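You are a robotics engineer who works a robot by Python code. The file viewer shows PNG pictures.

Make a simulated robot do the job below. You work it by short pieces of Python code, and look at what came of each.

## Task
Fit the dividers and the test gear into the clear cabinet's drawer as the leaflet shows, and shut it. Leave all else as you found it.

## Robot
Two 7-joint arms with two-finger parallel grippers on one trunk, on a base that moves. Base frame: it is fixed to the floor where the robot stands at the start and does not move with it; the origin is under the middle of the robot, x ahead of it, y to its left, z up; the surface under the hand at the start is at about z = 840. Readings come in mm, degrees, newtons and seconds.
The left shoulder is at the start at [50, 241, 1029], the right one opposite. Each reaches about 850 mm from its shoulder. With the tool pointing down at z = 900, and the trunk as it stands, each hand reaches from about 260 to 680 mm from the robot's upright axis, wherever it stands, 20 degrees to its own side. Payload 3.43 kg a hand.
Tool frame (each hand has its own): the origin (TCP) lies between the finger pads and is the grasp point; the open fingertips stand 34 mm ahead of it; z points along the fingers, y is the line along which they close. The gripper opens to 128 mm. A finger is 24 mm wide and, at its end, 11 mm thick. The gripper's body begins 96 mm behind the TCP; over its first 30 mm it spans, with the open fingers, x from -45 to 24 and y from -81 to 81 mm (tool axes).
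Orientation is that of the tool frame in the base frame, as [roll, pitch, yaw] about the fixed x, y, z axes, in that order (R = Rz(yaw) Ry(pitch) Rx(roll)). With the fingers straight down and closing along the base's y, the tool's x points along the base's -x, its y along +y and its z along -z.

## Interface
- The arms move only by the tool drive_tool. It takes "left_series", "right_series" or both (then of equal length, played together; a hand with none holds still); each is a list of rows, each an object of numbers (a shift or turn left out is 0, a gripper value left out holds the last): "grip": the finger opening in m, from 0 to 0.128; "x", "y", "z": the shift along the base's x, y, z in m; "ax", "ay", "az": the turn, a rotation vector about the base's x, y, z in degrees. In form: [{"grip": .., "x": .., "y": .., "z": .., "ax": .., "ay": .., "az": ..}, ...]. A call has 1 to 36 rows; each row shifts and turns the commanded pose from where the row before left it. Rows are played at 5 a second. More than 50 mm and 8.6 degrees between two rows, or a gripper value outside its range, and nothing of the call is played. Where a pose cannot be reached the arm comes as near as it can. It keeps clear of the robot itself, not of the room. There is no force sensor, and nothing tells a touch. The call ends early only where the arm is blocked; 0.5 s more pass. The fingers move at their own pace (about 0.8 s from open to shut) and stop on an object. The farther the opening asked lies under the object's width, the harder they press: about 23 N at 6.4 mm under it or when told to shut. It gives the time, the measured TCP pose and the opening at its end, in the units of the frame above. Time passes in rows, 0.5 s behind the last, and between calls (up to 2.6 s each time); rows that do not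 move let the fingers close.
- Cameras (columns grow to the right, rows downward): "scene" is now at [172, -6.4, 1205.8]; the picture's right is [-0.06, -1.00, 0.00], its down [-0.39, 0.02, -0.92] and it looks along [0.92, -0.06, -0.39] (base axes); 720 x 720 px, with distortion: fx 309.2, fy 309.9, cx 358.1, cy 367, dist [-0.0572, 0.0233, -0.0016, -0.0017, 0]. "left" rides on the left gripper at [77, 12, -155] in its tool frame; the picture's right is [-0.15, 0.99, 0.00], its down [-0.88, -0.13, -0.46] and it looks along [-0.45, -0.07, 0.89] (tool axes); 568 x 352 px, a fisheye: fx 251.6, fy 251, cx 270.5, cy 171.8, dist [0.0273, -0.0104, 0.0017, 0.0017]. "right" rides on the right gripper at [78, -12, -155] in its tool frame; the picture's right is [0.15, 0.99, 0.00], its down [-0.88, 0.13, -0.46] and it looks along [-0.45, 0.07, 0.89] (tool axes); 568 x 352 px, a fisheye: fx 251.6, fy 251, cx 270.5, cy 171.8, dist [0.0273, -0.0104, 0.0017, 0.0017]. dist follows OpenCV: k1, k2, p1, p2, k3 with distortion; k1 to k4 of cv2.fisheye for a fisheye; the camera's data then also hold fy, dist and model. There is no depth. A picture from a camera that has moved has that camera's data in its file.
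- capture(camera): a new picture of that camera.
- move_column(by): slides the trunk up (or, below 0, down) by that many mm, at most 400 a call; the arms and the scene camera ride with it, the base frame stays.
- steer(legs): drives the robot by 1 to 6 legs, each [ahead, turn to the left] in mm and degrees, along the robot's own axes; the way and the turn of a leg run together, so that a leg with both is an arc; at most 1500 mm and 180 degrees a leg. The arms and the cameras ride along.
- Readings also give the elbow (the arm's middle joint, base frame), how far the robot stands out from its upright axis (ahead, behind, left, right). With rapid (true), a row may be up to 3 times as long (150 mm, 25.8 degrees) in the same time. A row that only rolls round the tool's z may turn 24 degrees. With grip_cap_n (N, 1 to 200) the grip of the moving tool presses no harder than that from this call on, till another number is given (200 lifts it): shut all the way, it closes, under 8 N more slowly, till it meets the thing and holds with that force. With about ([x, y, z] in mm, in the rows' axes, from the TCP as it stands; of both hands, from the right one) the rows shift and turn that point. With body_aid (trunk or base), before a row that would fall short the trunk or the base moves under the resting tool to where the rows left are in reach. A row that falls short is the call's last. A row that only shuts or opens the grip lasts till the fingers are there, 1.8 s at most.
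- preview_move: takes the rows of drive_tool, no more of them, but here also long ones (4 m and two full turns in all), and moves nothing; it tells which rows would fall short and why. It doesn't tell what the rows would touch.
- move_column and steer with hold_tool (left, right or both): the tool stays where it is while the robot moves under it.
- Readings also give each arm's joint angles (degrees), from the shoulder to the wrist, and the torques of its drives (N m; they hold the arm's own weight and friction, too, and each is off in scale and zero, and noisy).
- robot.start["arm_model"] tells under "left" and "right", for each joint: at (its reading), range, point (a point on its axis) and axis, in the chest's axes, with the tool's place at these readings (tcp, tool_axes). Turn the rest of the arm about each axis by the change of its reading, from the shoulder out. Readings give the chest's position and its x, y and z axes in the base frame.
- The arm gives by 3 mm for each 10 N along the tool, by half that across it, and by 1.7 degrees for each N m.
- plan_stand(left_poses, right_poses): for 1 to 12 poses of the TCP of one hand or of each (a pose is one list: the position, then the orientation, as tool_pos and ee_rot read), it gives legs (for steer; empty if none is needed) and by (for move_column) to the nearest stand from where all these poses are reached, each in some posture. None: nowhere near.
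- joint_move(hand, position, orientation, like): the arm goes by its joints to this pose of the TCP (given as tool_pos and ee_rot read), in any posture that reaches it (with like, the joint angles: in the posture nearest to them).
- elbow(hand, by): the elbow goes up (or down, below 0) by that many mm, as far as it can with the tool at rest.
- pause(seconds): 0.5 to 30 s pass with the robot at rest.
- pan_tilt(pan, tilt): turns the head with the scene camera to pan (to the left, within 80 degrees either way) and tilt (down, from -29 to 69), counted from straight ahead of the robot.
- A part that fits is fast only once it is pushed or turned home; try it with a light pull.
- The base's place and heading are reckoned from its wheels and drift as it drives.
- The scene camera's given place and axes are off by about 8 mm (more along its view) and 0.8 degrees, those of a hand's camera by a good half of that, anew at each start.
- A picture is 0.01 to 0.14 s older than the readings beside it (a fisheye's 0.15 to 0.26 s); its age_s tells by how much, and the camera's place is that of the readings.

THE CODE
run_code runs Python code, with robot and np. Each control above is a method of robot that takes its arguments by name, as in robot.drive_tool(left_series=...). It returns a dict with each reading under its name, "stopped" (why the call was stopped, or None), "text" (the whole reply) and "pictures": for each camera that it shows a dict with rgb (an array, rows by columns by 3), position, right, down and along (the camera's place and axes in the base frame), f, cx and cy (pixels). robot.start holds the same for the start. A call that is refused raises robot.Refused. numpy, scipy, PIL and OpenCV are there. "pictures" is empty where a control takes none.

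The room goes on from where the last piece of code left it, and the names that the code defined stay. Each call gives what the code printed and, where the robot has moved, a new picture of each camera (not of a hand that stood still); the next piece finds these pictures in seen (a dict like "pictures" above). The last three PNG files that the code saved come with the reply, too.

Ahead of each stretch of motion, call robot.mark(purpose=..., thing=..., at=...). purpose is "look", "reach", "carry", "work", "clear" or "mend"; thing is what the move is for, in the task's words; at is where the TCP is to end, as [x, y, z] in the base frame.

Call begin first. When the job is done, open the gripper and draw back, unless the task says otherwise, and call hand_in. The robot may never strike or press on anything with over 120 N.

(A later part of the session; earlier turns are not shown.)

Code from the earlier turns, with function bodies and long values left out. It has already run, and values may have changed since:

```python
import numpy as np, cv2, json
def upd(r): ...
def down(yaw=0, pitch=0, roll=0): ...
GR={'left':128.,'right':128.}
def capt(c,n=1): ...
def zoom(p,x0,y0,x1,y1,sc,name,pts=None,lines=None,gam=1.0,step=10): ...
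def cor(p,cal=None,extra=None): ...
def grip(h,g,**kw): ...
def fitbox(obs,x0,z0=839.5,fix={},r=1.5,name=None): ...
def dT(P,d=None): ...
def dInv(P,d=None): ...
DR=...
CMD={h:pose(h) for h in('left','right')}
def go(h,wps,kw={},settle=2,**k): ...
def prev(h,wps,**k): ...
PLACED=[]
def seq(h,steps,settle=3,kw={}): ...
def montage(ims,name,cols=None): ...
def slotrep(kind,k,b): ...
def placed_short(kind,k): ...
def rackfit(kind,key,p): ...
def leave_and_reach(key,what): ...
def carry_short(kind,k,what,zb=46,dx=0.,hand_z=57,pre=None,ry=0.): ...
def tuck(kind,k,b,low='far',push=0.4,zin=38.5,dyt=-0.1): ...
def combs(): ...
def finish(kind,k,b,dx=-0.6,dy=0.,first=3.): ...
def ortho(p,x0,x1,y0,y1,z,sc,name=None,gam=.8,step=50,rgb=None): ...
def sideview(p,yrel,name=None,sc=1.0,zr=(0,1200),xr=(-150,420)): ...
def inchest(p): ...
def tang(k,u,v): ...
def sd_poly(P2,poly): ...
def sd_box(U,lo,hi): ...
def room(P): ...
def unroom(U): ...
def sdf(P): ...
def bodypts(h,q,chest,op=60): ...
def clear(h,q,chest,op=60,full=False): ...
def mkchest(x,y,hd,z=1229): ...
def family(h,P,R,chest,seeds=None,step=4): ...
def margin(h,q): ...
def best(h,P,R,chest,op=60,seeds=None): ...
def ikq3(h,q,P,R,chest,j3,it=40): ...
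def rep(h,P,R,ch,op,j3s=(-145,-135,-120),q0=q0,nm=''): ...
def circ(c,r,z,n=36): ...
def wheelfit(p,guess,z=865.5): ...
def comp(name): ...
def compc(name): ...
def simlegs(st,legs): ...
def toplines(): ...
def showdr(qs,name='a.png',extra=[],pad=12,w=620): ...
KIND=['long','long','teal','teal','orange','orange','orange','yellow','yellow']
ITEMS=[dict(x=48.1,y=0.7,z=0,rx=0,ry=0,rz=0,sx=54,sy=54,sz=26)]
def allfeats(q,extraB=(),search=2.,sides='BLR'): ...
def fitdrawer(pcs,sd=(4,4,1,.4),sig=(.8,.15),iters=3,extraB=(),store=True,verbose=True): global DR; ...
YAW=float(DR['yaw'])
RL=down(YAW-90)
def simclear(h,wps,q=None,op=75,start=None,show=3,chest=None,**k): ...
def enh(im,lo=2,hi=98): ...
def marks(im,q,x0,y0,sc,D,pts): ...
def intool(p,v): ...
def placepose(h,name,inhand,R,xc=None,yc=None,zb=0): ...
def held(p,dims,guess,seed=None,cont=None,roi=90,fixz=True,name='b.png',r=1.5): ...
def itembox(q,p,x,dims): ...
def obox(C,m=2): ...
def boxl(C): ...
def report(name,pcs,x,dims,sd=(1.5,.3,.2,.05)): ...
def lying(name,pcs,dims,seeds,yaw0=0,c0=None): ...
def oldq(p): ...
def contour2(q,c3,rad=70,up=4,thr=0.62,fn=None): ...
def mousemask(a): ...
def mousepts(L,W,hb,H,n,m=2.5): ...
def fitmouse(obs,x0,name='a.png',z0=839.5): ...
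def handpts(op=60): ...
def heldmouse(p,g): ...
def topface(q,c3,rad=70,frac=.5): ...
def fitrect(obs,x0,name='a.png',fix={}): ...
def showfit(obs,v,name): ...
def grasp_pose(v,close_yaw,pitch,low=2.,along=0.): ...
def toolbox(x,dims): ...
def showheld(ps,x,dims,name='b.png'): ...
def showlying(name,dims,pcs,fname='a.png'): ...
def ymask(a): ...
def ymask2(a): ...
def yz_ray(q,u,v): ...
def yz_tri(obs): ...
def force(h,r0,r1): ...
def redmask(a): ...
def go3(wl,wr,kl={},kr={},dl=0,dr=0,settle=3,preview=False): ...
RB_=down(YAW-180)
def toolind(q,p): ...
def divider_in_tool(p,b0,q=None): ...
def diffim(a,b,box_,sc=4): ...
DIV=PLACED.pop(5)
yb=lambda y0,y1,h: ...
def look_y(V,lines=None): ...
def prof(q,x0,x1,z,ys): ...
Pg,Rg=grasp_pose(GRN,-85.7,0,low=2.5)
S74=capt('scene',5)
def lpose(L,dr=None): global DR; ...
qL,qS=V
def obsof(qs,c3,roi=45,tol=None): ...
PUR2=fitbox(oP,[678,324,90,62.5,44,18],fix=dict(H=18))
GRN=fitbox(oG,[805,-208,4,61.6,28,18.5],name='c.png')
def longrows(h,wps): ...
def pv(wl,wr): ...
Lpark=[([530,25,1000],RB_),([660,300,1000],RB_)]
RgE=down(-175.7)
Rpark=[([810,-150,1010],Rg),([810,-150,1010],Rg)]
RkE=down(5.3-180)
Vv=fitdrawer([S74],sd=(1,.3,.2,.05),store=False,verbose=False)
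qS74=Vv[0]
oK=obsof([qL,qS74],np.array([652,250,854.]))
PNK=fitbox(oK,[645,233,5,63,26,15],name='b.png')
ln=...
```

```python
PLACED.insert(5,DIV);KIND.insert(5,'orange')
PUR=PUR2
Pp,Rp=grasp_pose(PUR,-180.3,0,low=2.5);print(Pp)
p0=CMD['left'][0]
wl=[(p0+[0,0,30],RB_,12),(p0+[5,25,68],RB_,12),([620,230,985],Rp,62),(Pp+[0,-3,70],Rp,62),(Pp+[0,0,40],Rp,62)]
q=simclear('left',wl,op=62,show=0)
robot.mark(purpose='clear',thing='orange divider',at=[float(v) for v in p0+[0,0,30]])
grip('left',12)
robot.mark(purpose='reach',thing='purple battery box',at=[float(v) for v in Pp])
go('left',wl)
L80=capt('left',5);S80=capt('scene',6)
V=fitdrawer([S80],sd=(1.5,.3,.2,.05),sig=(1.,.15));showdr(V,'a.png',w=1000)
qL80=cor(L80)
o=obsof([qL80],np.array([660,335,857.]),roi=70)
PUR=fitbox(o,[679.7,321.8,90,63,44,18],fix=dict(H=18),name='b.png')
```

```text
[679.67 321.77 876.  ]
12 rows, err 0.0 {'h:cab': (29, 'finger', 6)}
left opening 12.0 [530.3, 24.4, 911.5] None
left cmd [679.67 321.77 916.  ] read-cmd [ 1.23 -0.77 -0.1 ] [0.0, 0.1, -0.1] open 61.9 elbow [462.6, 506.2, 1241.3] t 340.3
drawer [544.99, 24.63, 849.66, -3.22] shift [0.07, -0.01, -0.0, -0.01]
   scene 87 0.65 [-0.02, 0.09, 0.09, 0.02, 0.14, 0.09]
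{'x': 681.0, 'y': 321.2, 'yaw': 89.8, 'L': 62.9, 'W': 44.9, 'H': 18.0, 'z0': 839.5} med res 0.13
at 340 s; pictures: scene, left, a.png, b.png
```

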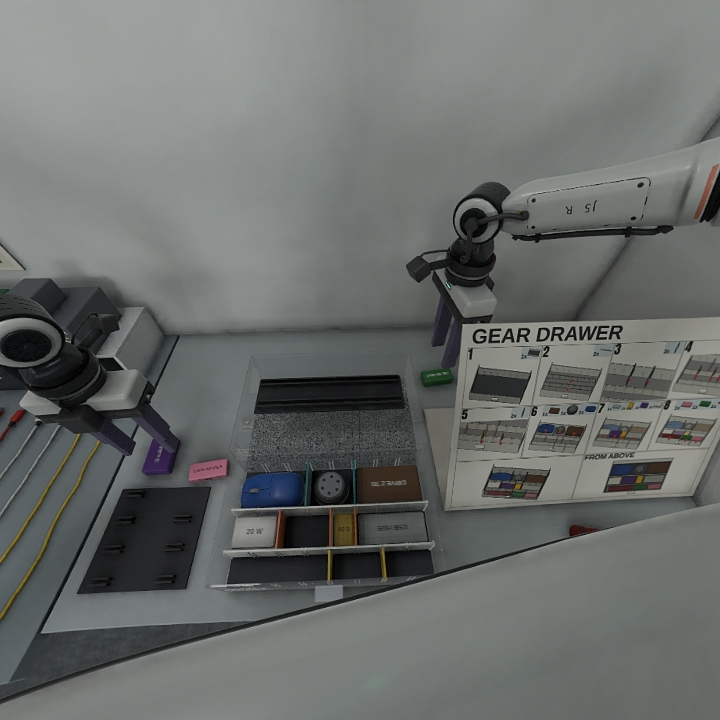

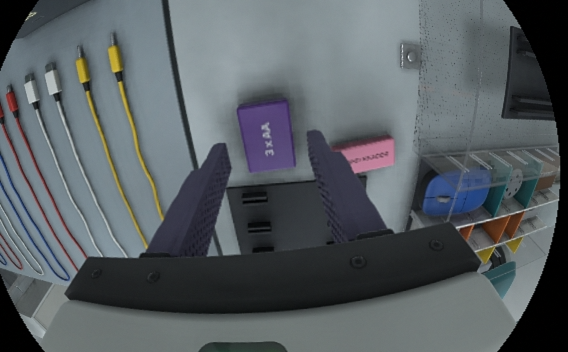

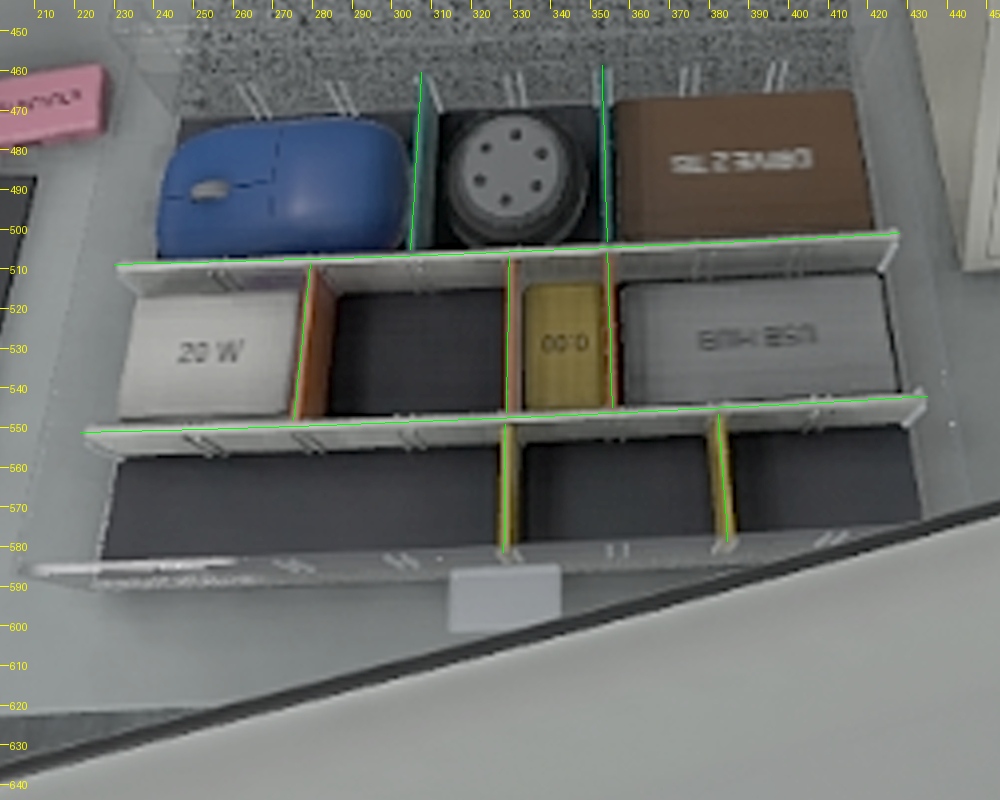

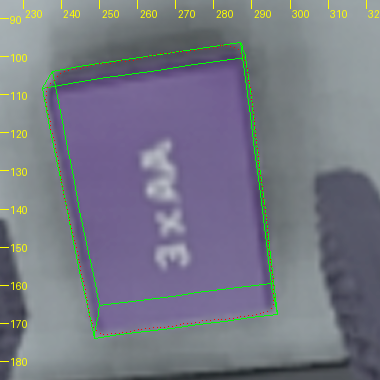

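```python
Pp=np.array([680.2,321.6,875.5])
go('left',[(Pp,Rp,62)],v=22,settle=1)
r=grip('left',0)
L81=capt('left',5);S81=capt('scene',3)
print(force('left',L80['r'],L81['r']))
o=obsof([cor(L81)],np.array([665,321,857.]),roi=90)
v=fitbox(o,[681,321.2,90,63,44.5,18],fix=dict(H=18,W=44.5),name='b.png');cP=intool(L81,v)
```

```text
left cmd [680.2 321.6 875.5] read-cmd [-0.4 -1.3 -1.1] [0.0, 0.2, -0.1] open 61.9 elbow [471.6, 502.0, 1231.1] t 341.5
left opening 44.2 [680.4, 319.6, 878.7] None
[-0.6  0.9  5.7]
{'x': 681.5, 'y': 320.5, 'yaw': 89.7, 'L': 63.1, 'W': 44.5, 'H': 18.0, 'z0': 839.5} med res 23.66
bottom centre in tool [ 0.47  0.   37.27] long axis [-1.  0.  0.]
at 343 s; pictures: scene, right, left, b.png
```

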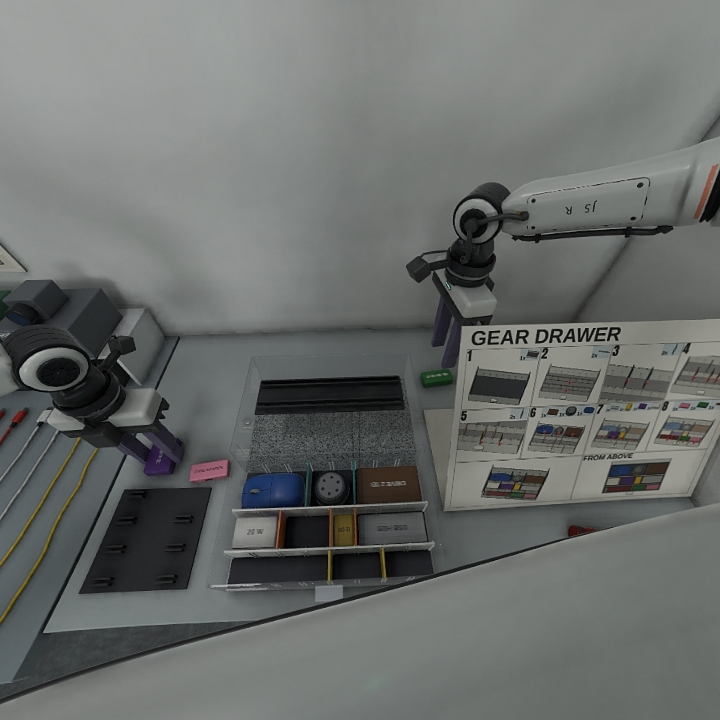

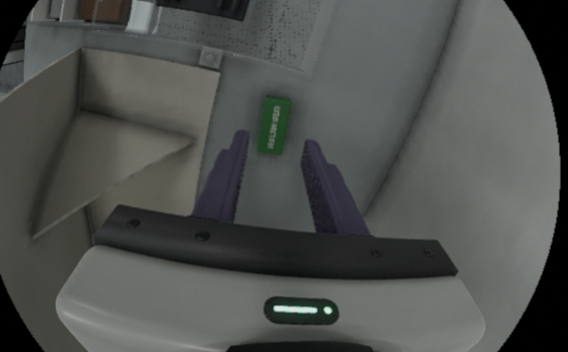

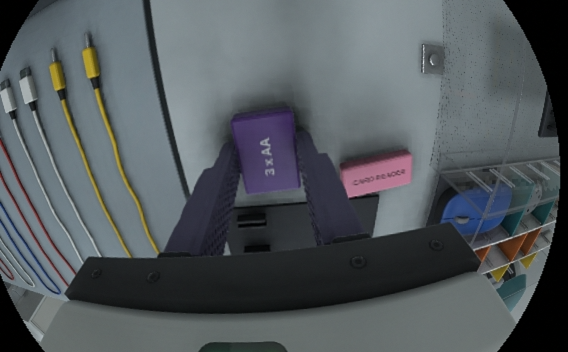

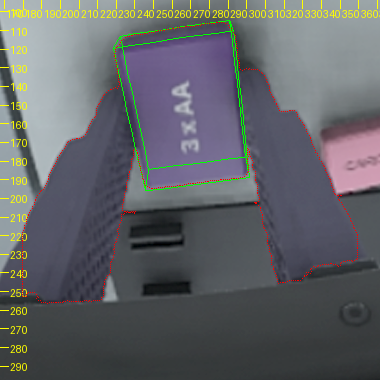

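```python
xP=np.array([0.5,0,37.3,0,0]);dP=(63,44.3,18)
Pq=placepose('left','purple',xP[:3],RL,zb=54);print(Pq)
p0=CMD['left'][0]
wl=[(p0+[0,0,45],Rp,None),([655,290,975],down(-165),None),([555,130,990],down(-105),None),(Pq+[0,0,30],RL,None),(Pq,RL,None)]
q=simclear('left',wl,op=45,show=0,v=30,w=6.5);print(np.round(q));prev('left',wl,v=30,w=6.5)
robot.mark(purpose='carry',thing='purple battery box',at=[float(v) for v in Pq-[0,0,14]])
go('left',wl,v=30,w=6.5)
L82=capt('left',5);S82=capt('scene',5)
showheld([L81,L82],xP,dP)
V,D=report('purple',[L82,S82],xP,dP)
```

```text
[531.05  61.25 940.96]
18 rows, err 0.0 {'h:cab': (28, 'finger', 9)}
[  98.   15. -108.  129.   86.  -73.   13.]
18 every row is in reach
left cmd [531.05  61.25 940.96] read-cmd [ 0.75 -1.85 -0.16] [-0.19, 0.21, 0.03] open 44.2 elbow [593.7, 343.1, 1265.9] t 347.4
drawer [545.03, 24.57, 849.68, -3.23] shift [0.04, -0.07, 0.02, -0.01]
   left 32 0.86 [0.2, 0.44, -0.3, -0.09, -0.04, 0.15]
   scene 44 0.61 [-0.17, 0.29, -0.3, 0.02, 0.09, -0.02]
bottom centre [-16.2   36.04  54.17] compartment centre [-15.98  36.27] tool x yaw in drawer 90.1
gaps to walls: bottom x 3.5 3.9 y 3.0 3.5 | all x 3.5 3.9 y 3.0 3.4 | bottom z 54.0..54.3
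 fingertip -1 [[-38.3, 23.5, 57.6], [-38.3, 47.5, 57.4], [-49.3, 23.5, 57.6], [-49.3, 47.5, 57.5]]
 fingertip 1 [[5.9, 23.6, 57.5], [5.9, 47.6, 57.4], [16.9, 23.6, 57.5], [16.9, 47.6, 57.4]]
at 347 s; pictures: scene, left, b.png, a.png
```

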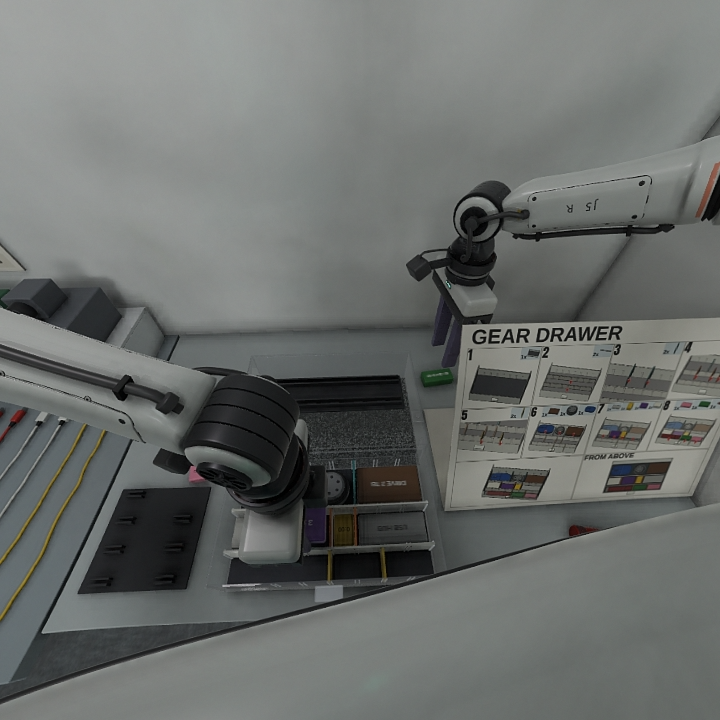

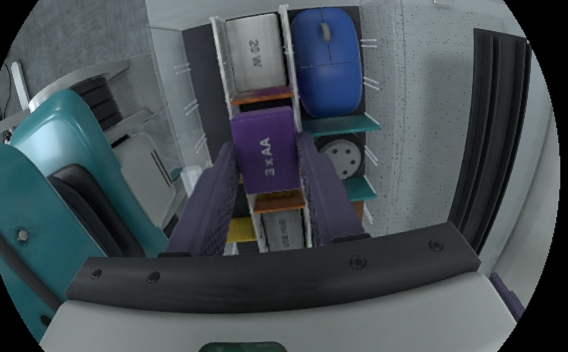

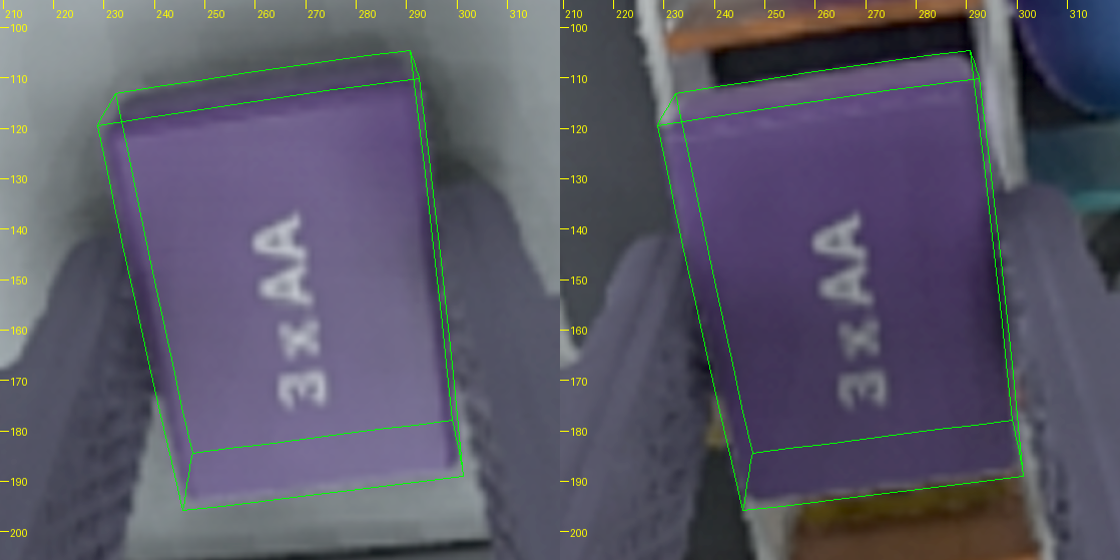

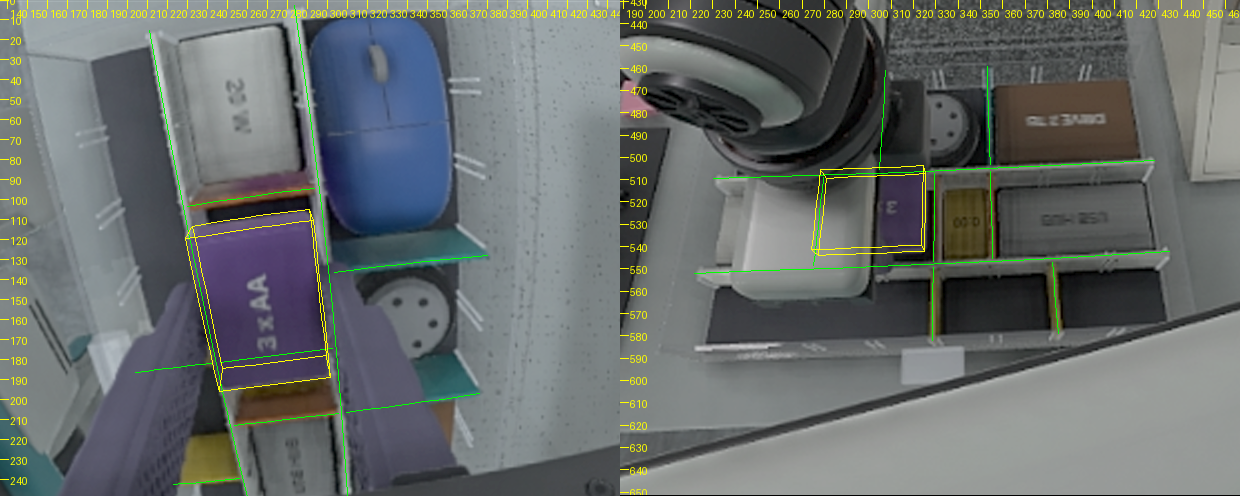

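```python
r=seq('left',[([0.2,0.2,-14.5],[0,0,0],None,3)],settle=2)
L83=capt('left',5);S83=capt('scene',5)
print(force('left',L82['r'],L83['r']))
V,D=report('purple',[L83,S83],xP,dP)
showheld([L82,L83],xP,dP)
```

```text
left cmd [531.27  61.44 926.46] read-cmd [-0.67 -1.74 -0.06] [-0.19, 0.21, -0.07] open 44.2 elbow [594.6, 339.8, 1256.5] t 348.5
[ 0.3  0.4 -0.2]
drawer [545.28, 24.43, 849.63, -3.24] shift [0.25, -0.12, -0.05, -0.0]
   left 33 1.01 [-0.0, 1.13, 1.67, -0.11, -0.03, 0.01]
   scene 43 0.59 [-0.03, 0.2, -0.39, 0.02, 0.09, 0.03]
bottom centre [-16.37  36.57  39.76] compartment centre [-15.98  36.27] tool x yaw in drawer 90.0
gaps to walls: bottom x 3.4 4.2 y 3.6 3.0 | all x 3.4 4.1 y 3.6 2.9 | bottom z 39.6..39.9
 fingertip -1 [[-38.5, 24.1, 43.1], [-38.5, 48.1, 43.0], [-49.5, 24.1, 43.1], [-49.5, 48.1, 43.1]]
 fingertip 1 [[5.7, 24.1, 43.1], [5.7, 48.1, 43.0], [16.7, 24.1, 43.1], [16.7, 48.1, 43.0]]
at 349 s; pictures: scene, left, a.png, b.png
```

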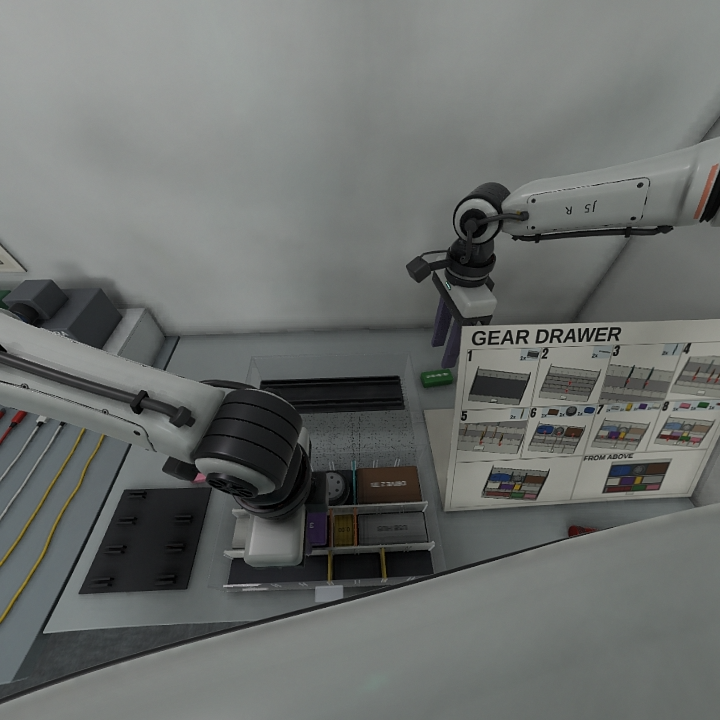

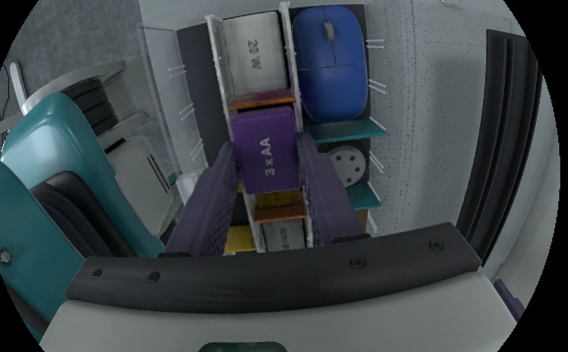

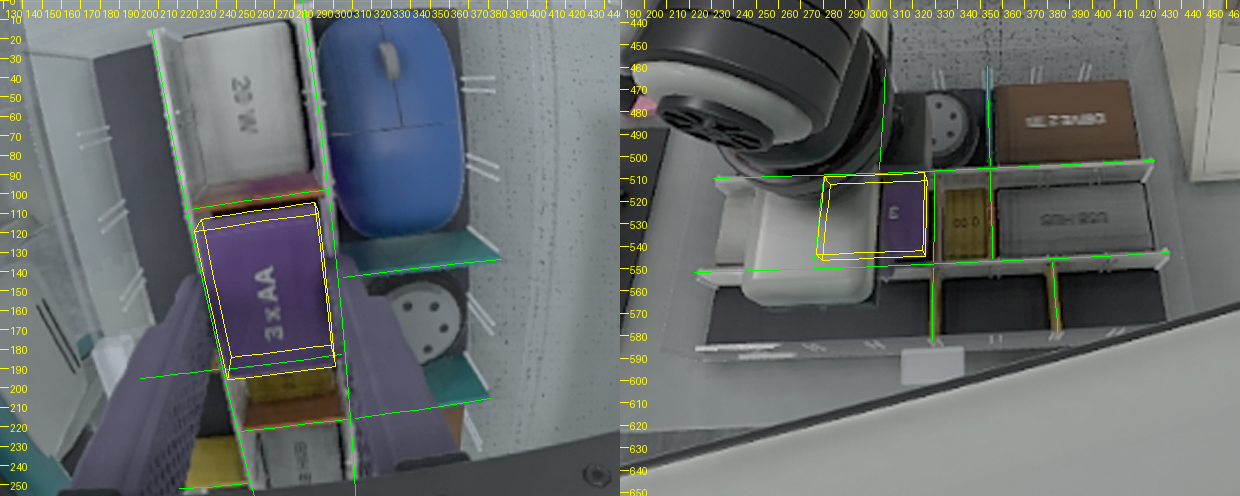

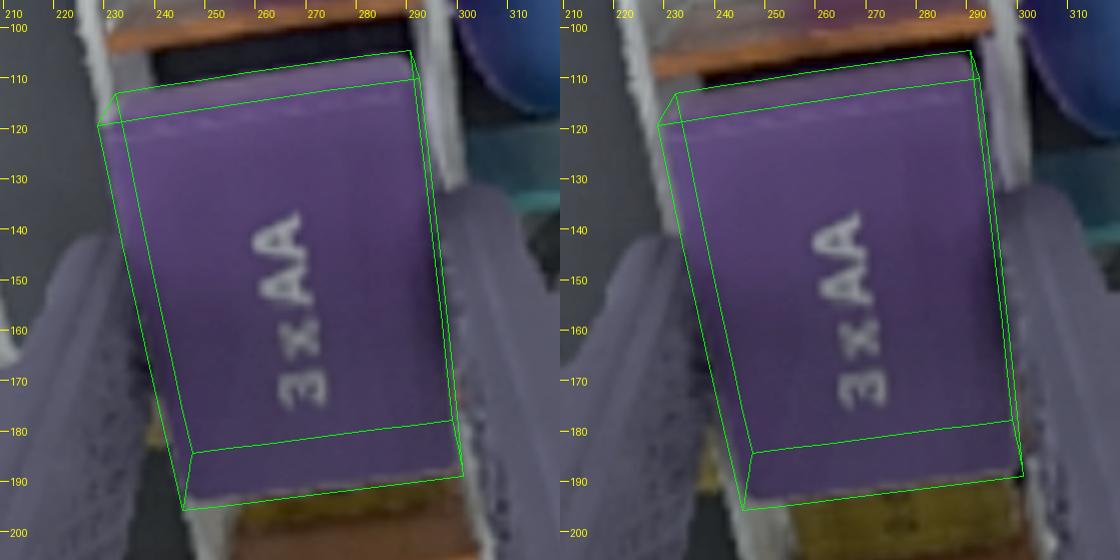

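```python
robot.mark(purpose='clear',thing='purple battery box',at=[float(v) for v in CMD['left'][0]])
grip('left',55)
L84=capt('left',5);S84=capt('scene',5)
b=showlying('purple',(63,44.3,18),[L84,S84])
```

```text
left opening 55.7 [530.5, 59.7, 926.4] None
at 349 s; pictures: scene, left, a.png
```

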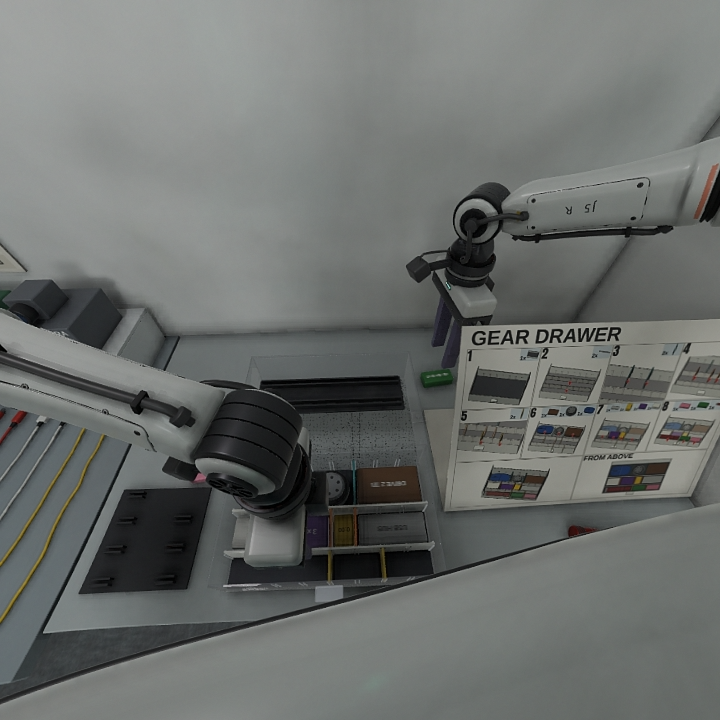

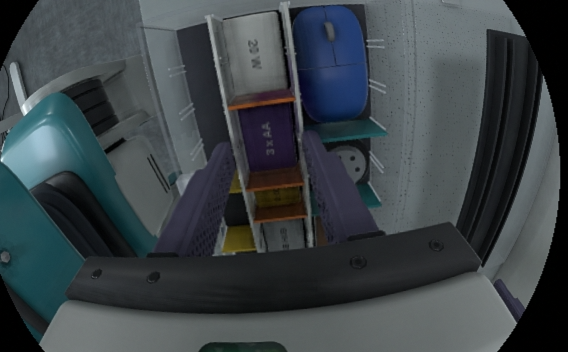

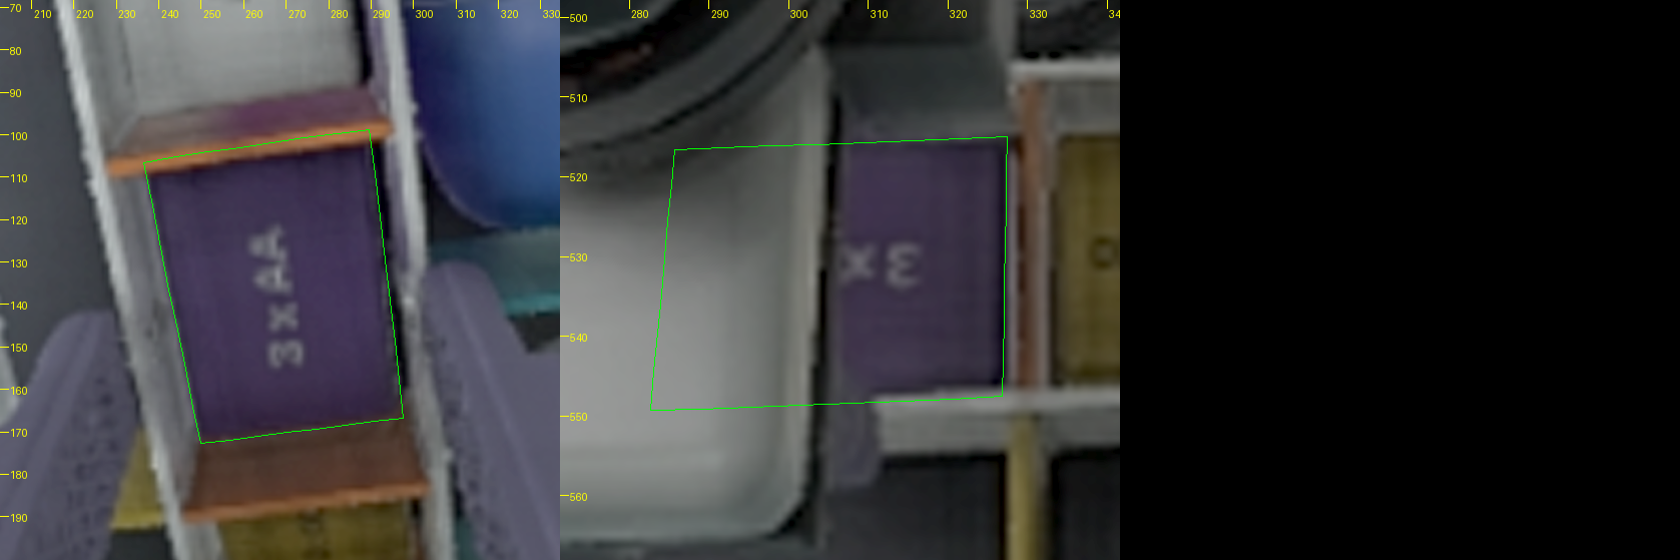

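```python
ITEMS.append(b) if not any(abs(i['y']-b['y'])<5 and abs(i['x']-b['x'])<5 for i in ITEMS) else None
Pk,Rk=grasp_pose(PNK,PNK['yaw']-180,0,low=2.5);Pg,Rg=grasp_pose(GRN,GRN['yaw']-180,0,low=2.5);print(Pk,Pg,dInv(Pg))
p0=CMD['left'][0]
wl=[(p0+[0,0,40],RL,55),([560,130,990],down(-120),64),(Pk+[-4,10,105],Rk,71),(Pk+[0,3.5,42],Rk,71)]
wr=[(Pg+[8,-2,80],down(-130),62),(Pg+[2,-2,70],Rg,74),(Pg+[0,0,42],Rg,74)]
q=simclear('left',wl,op=71,show=0);q=simclear('right',wr,op=74,show=3);go3(wl,wr,preview=True)
```

```text
[646.33 231.79 876.  ] [ 805.56 -210.64  876.  ] [[ 273.14 -220.     26.37]]
15 rows, err 0.0 {'h:cab': (6, 'finger', 14)}
   0 [ 808 -206  956] [ 109   42 -125   91  -76   68  -42] el [ 609 -403 1300] err 0.0
   3 [ 811 -210  956] [ 110   42 -127   91  -74   67  -20] el [ 609 -402 1303] err 0.0
   6 [ 812 -212  954] [ 111   41 -129   90  -73   66    1] el [ 609 -400 1307] err 0.0
   9 [ 810 -213  950] [ 112   41 -131   91  -72   64   24] el [ 609 -398 1310] err 0.0
   12 [ 807 -212  933] [ 111   40 -133   91  -73   61   43] el [ 612 -394 1308] err 0.0
   13 [ 806 -211  918] [ 109   39 -134   91  -73   60   44] el [ 616 -392 1301] err 0.0
14 rows, err 0.0 {'h:bwall': (51, 'cam', 12), 'a:leaflet': (55, 'wrist', 13), 'h:leaflet': (24, 'body', 5), 'h:cab': (13, 'finger', 13)}
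18 rows; hands apart (206, 0, 'body', 'cam') [  96.   46. -112.  116.   85.  -72. -112.] [ 109.   39. -134.   91.  -73.   60.   44.]
every row is in reach
at 349 s; pictures: scene
```

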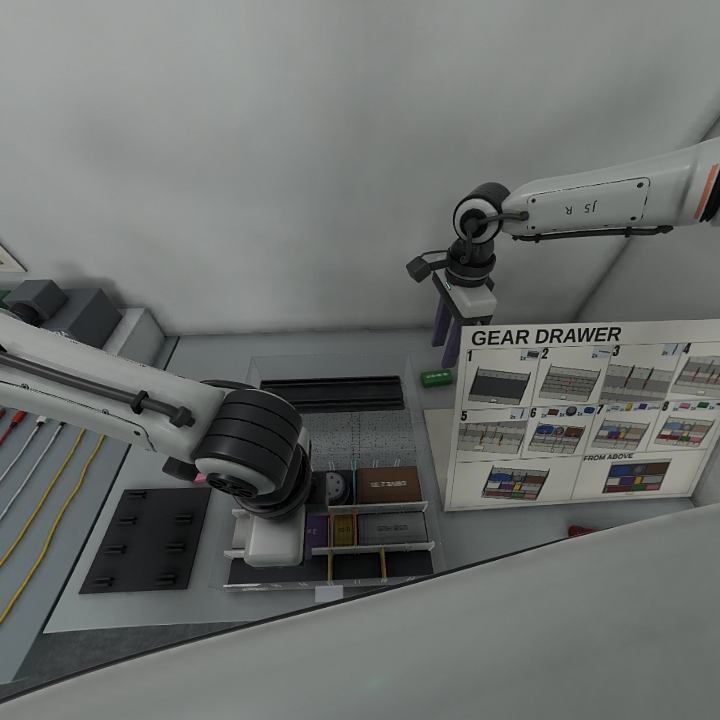

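```python
robot.mark(purpose='reach',thing='pink card reader and green USB meter',at=[float(v) for v in Pk])
go3(wl,wr)
L85=capt('left',6);R85=capt('right',6);S85=capt('scene',5)
V=fitdrawer([S85,L85],sd=(1.5,.3,.2,.05),sig=(1.,.15))
o=obsof([cor(L85)],np.array([652,240,853.]),roi=70)
v=fitbox(o,[646.3,231.8,5,63,30.3,13.5],fix=dict(H=13.5),name='a.png');print(intool(L85,v));vK=v
o=obsof([cor(R85)],np.array([812,-195,857.]),roi=70)
v=fitbox(o,[805.6,-210.6,4.3,62,29,18.1],fix=dict(H=18.1),name='b.png');print(intool(R85,v));vG=v
t_,M_=toolind(V[1],L85);print('right finger outer corners in drawer',np.round(np.array([[a,s*(35.5+22),-50] for a in(-12,12) for s in(-1,1)])@M_.T+t_,1))
```

```text
left cmd [646.33 235.29 918.  ] read-cmd [ 0.27 -0.99 -0.2 ] [0.0, 0.0, -0.27] open 71.4 elbow [501.8, 479.6, 1245.3] t 353.6
right cmd [ 805.56 -210.64  918.  ] read-cmd [-3.26  0.04 -0.6 ] [-0.12, 0.19, 0.6] open 73.4 elbow [611.6, -404.8, 1276.7] t 353.6
drawer [545.42, 24.44, 849.62, -3.25] shift [0.14, 0.02, -0.01, -0.01]
   scene 80 0.62 [0.36, 0.0, -0.29, 0.03, 0.13, 0.09]
   left 7 0.25 [-0.43, -0.17, 0.58, -0.06, 0.06, -0.04]
{'x': 646.6, 'y': 231.8, 'yaw': 5.7, 'L': 63.8, 'W': 29.5, 'H': 13.5, 'z0': 839.5} med res 0.17
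bottom centre in tool [-0.79  3.67 77.82] long axis [-0.01 -1.    0.  ]
[-0.79  3.67 77.82]
{'x': 805.6, 'y': -208.6, 'yaw': 4.3, 'L': 63.0, 'W': 28.2, 'H': 18.1, 'z0': 839.5} med res 0.17
bottom centre in tool [ 4.09 -0.23 78.74] long axis [ 0.01 -1.   -0.  ]
[ 4.09 -0.23 78.74]
right finger outer corners in drawer [[ 69.2 271.2 118.4]
 [ 85.4 157.4 118.3]
 [ 93.  274.6 118.4]
 [109.2 160.8 118.3]]
at 354 s; pictures: scene, right, left, a.png, b.png
```

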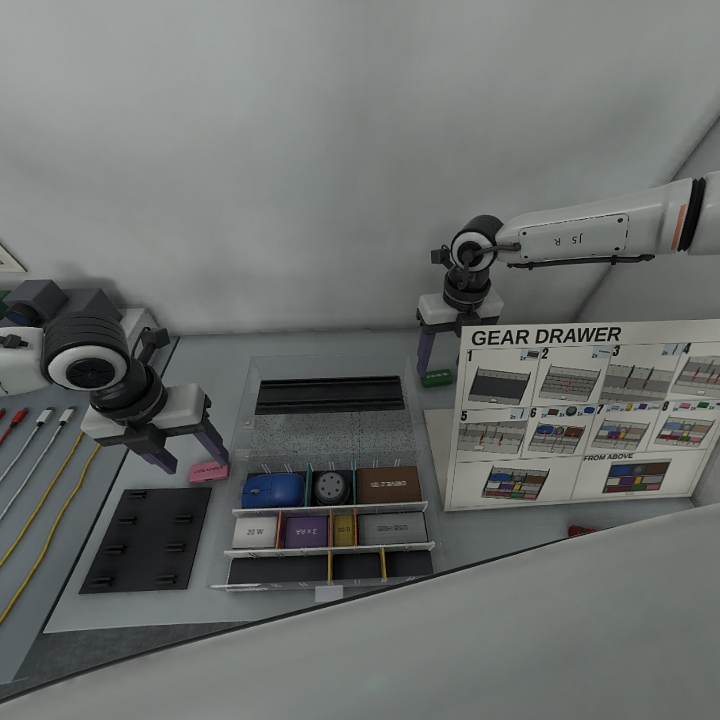

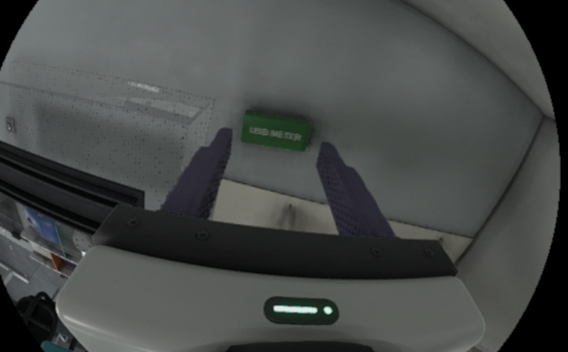

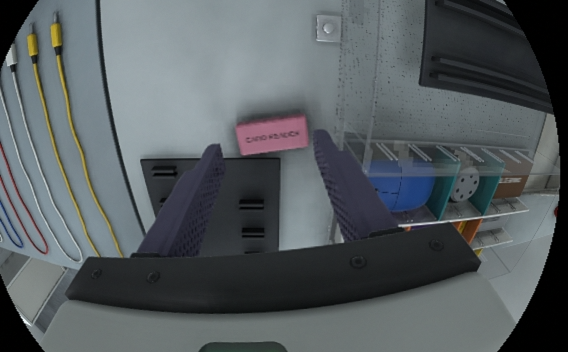

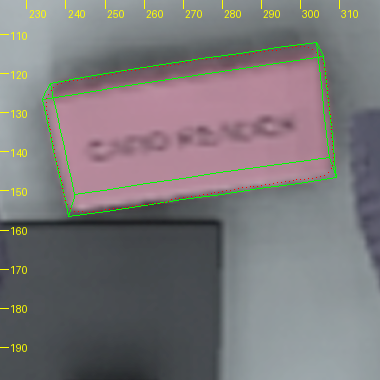

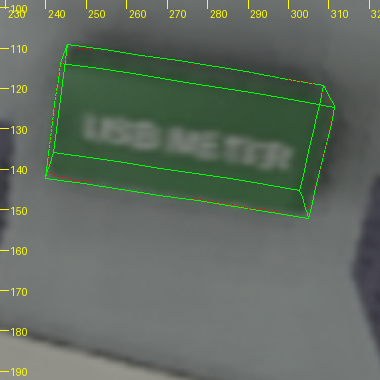

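```python
PkG=CMD['left'][0]+[-0.3,-2.6,-42];PgG=CMD['right'][0]+[2.8,0.3,-42]
wl=[(PkG+[0,0,25],Rk,71),(PkG,Rk,71)];wr=[(PgG+[0,0,25],Rg,74),(PgG,Rg,74)]
r=go3(wl,wr,kl=dict(v=16),kr=dict(v=16),settle=1)
print(force('left',L85['r'],r),force('right',R85['r'],r))
L86=capt('left',4);R86=capt('right',4)
o=obsof([cor(L86)],np.array([652,240,853.]),roi=70)
v=fitbox(o,[646.3,231.8,5,63,30.3,13.5],fix=dict(H=13.5),name='a.png');intool(L86,v)
o=obsof([cor(R86)],np.array([812,-195,857.]),roi=70)
v=fitbox(o,[805.6,-210.6,4.3,62,29,18.1],fix=dict(H=18.1),name='b.png');intool(R86,v)
```

```text
left cmd [646.03 232.69 876.  ] read-cmd [ 0.57 -0.39 -0.5 ] [-0.01, 0.1, -0.27] open 71.4 elbow [513.2, 471.3, 1226.3] t 354.8
right cmd [ 808.36 -210.34  876.  ] read-cmd [-1.66  0.84 -1.4 ] [-0.12, 0.19, 0.6] open 73.4 elbow [619.8, -399.7, 1254.6] t 354.8
[0.1 0.5 0. ] [ 0.2  0.2 -0.8]
{'x': 645.7, 'y': 231.8, 'yaw': 6.2, 'L': 63.8, 'W': 29.8, 'H': 13.5, 'z0': 839.5} med res 0.26
bottom centre in tool [-0.49  1.03 37.06] long axis [-0.02 -1.    0.  ]
{'x': 806.8, 'y': -211.0, 'yaw': 4.7, 'L': 65.4, 'W': 29.4, 'H': 18.1, 'z0': 839.5} med res 0.24
bottom centre in tool [ 0.95 -0.02 36.22] long axis [ 0.01 -1.   -0.  ]
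at 355 s; pictures: scene, right, left, a.png, b.png
```

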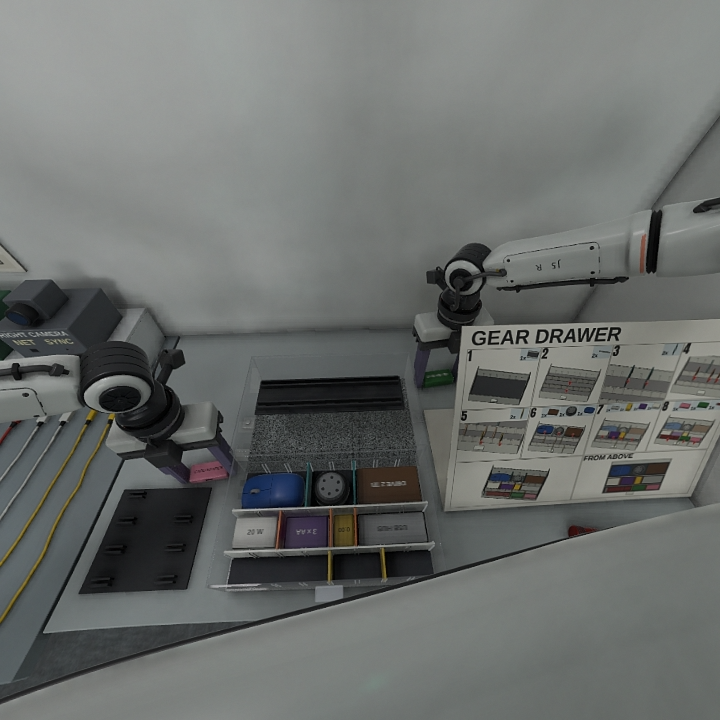

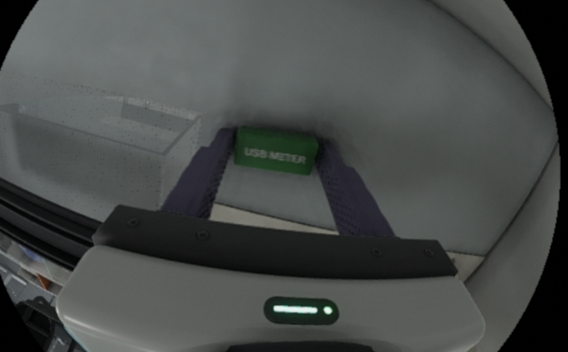

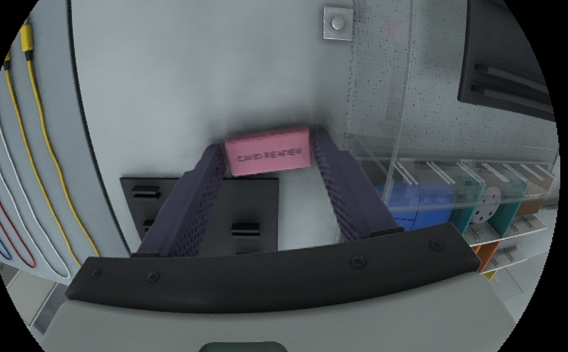

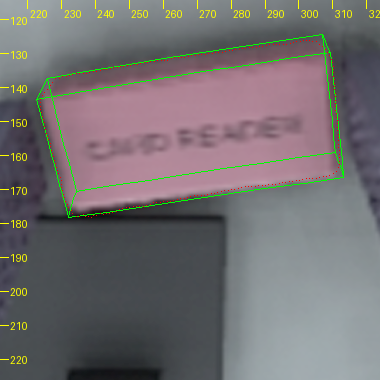

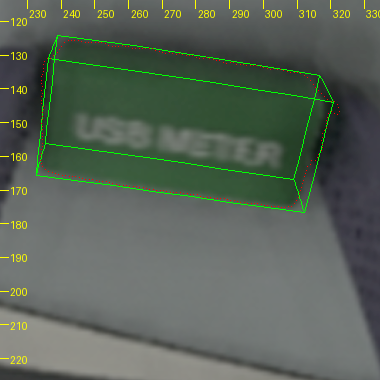

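```python
r=upd(robot.drive_tool(left_series=[{'grip':0.0}],right_series=[{'grip':0.0}]));GR['left']=GR['right']=0
print(r['left_opening'],r['right_opening'],r['left_tool_pos'],r['right_tool_pos'],r['chest position'],force('left',L86['r'],r),force('right',R86['r'],r))
L87=capt('left',5);R87=capt('right',5)
xK=np.array([-0.3,0,37.0,0,0]);dK=(29.8,63,13.5);xG=np.array([0.9,0,36.2,0,0]);dG=(28.4,62.5,18.1)
showheld([L87],xK,dK,'a.png');showheld([R87],xG,dG,'b.png')
```

```text
62.9 62.9 [646.7, 232.0, 875.7] [806.7, -209.4, 874.6] [278.3, -1.6, 1232.8] [ 0.1 -0.4  0.2] [0.2 0.  0.4]
at 356 s; pictures: scene, right, left, a.png, b.png
```

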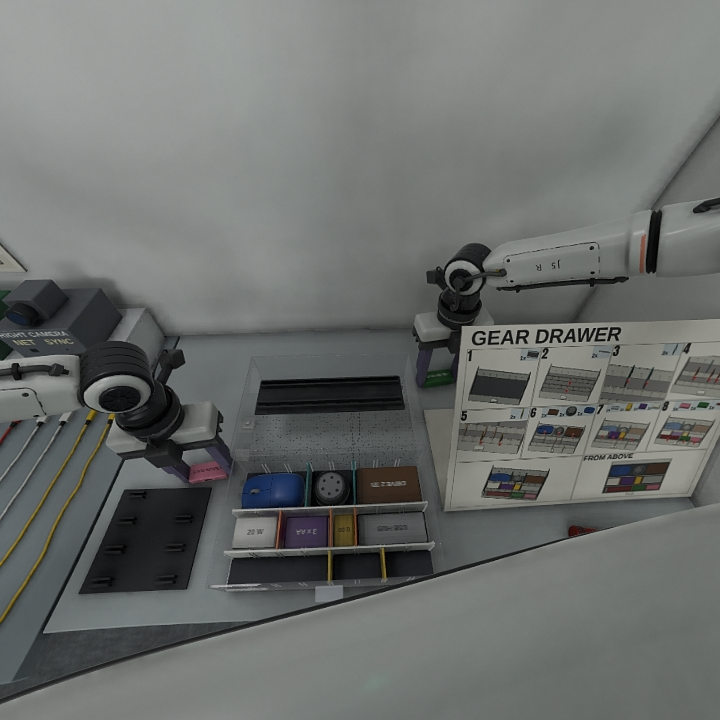

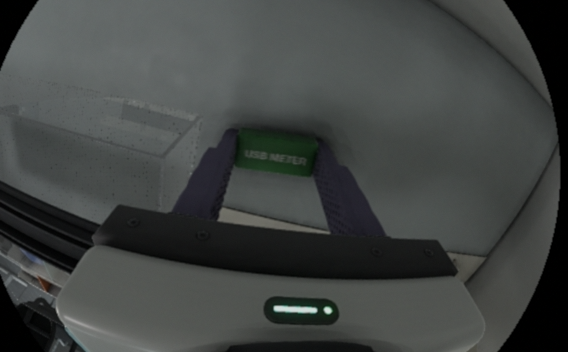

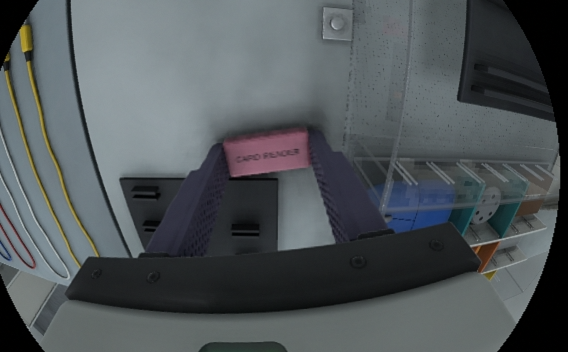

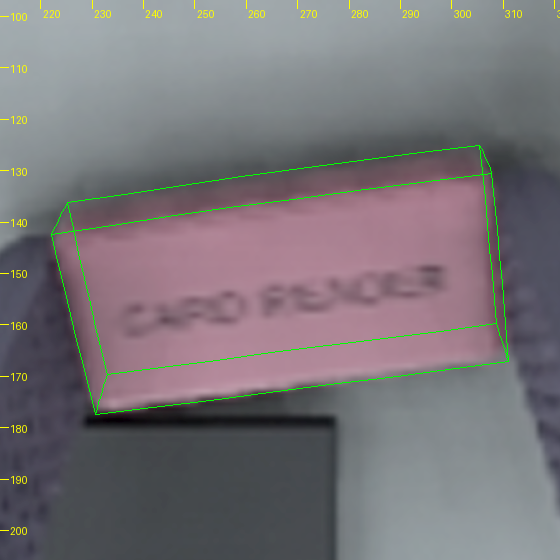

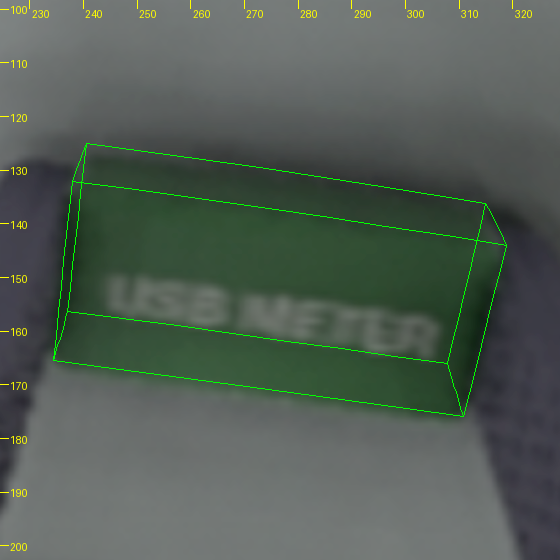

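```python
RB_=down(DR['yaw']-180)
Pq=placepose('left','pink',xK[:3],RB_,zb=77);print(Pq)
p0=CMD['left'][0];p1=CMD['right'][0]
wl=[(p0+[0,6,50],Rk,None),(p0+[-10,0,112],Rk,None),([505,-20,990],RB_,None),(Pq+[0,0,18],RB_,None),(Pq,RB_,None)]
wr=[(p1+[0,-2,50],Rg,None),(p1+[0,5,120],Rg,None),([790,-130,1010],RB_,None)]
q=simclear('left',wl,op=63,show=3,v=32);q=simclear('right',wr,op=63,show=0,v=25);go3(wl,wr,kl=dict(v=32),kr=dict(v=25),preview=True)
```

```text
[475.67 -81.3  963.62]
   0 [646 235 891] [  92   46 -113  115   82  -70 -111] el [ 504  478 1233] err 0.0
   3 [636 230 976] [ 101   48 -107  121   92  -79 -111] el [ 490  486 1271] err 0.0
   6 [595 154 989] [ 102   37 -104  127   94  -79  -96] el [ 533  442 1283] err 0.0
   9 [552  71 989] [ 102   20 -101  127   94  -78  -81] el [ 581  364 1289] err 0.0
   12 [509 -13 989] [101   1 -98 122  95 -77 -70] el [ 604  264 1289] err 0.0
   15 [476 -81 974] [ 99 -14 -98 113  94 -77 -64] el [ 601  183 1278] err 0.0
   16 [476 -81 964] [  98  -15 -100  113   93  -76  -64] el [ 601  182 1273] err 0.0
17 rows, err 0.0 {'h:cab': (8, 'finger', 0)}
10 rows, err 0.0 {'h:bwall': (49, 'cam', 1), 'a:leaflet': (32, 'fore', 0), 'h:leaflet': (38, 'body', 9), 'h:cab': (17, 'finger', 0)}
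20 rows; hands apart (85, 15, 'wrist', 'upper') [  98.  -15. -100.  113.   93.  -76.  -64.] [ 112.   35. -119.   94.  -72.   74.   62.]
every row is in reach
at 356 s; pictures: scene
```

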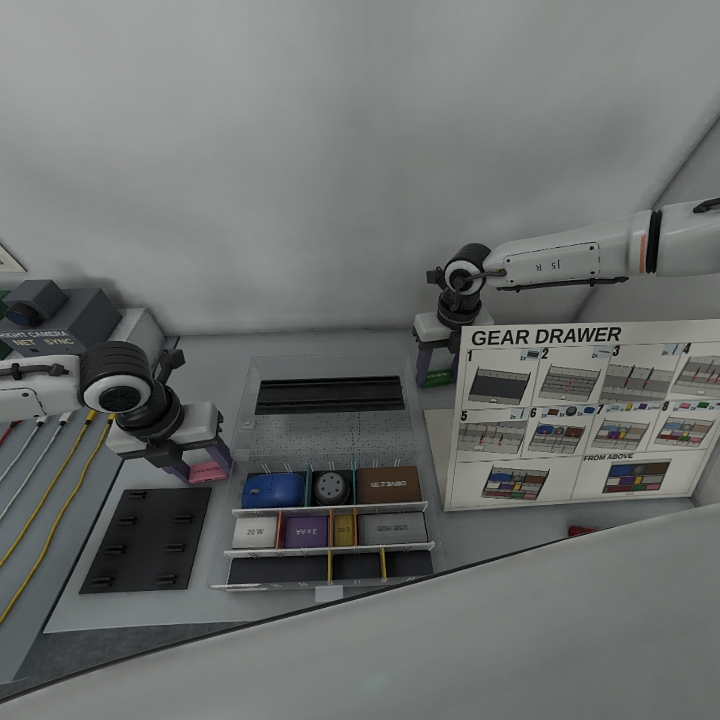

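```python
robot.mark(purpose='carry',thing='pink card reader',at=[float(v) for v in Pq-[0,0,11]])
go3(wl,wr,kl=dict(v=32),kr=dict(v=25))
L88=capt('left',6);R88=capt('right',6);S88=capt('scene',5)
showheld([L87,L88],xK,dK,'b.png');showheld([R87,R88],xG,dG,'c.png')
V,D=report('pink',[L88,S88],xK,dK)
```

```text
left cmd [475.67 -81.3  963.62] read-cmd [-0.17 -0.1   0.38] [-0.01, -0.2, -0.05] open 62.9 elbow [601.1, 179.9, 1273.5] t 360.1
right cmd [ 790. -130. 1010.] read-cmd [-1.8  1.  -0.8] [-0.09, 0.11, 0.15] open 62.9 elbow [623.6, -363.6, 1326.1] t 360.1
drawer [546.18, 24.37, 849.53, -3.25] shift [0.76, -0.03, -0.09, -0.0]
   left 59 0.41 [-0.29, 0.24, 1.74, 0.07, -0.06, 0.03]
   scene 41 0.57 [-0.03, 0.07, 0.53, -0.0, 0.04, 0.01]
bottom centre [ -64.73 -109.14   77.08] compartment centre [ -63.95 -109.52] tool x yaw in drawer 0.1
gaps to walls: bottom x 3.3 4.9 y 4.3 3.6 | all x 3.3 4.9 y 4.3 3.6 | bottom z 77.0..77.2
 fingertip -1 [[-76.5, -77.7, 80.1], [-52.5, -77.7, 80.2], [-76.5, -66.7, 80.1], [-52.5, -66.7, 80.2]]
 fingertip 1 [[-76.4, -140.6, 80.0], [-52.4, -140.6, 80.0], [-76.4, -151.6, 80.0], [-52.4, -151.6, 80.0]]
at 360 s; pictures: scene, right, left, b.png, c.png, a.png
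```

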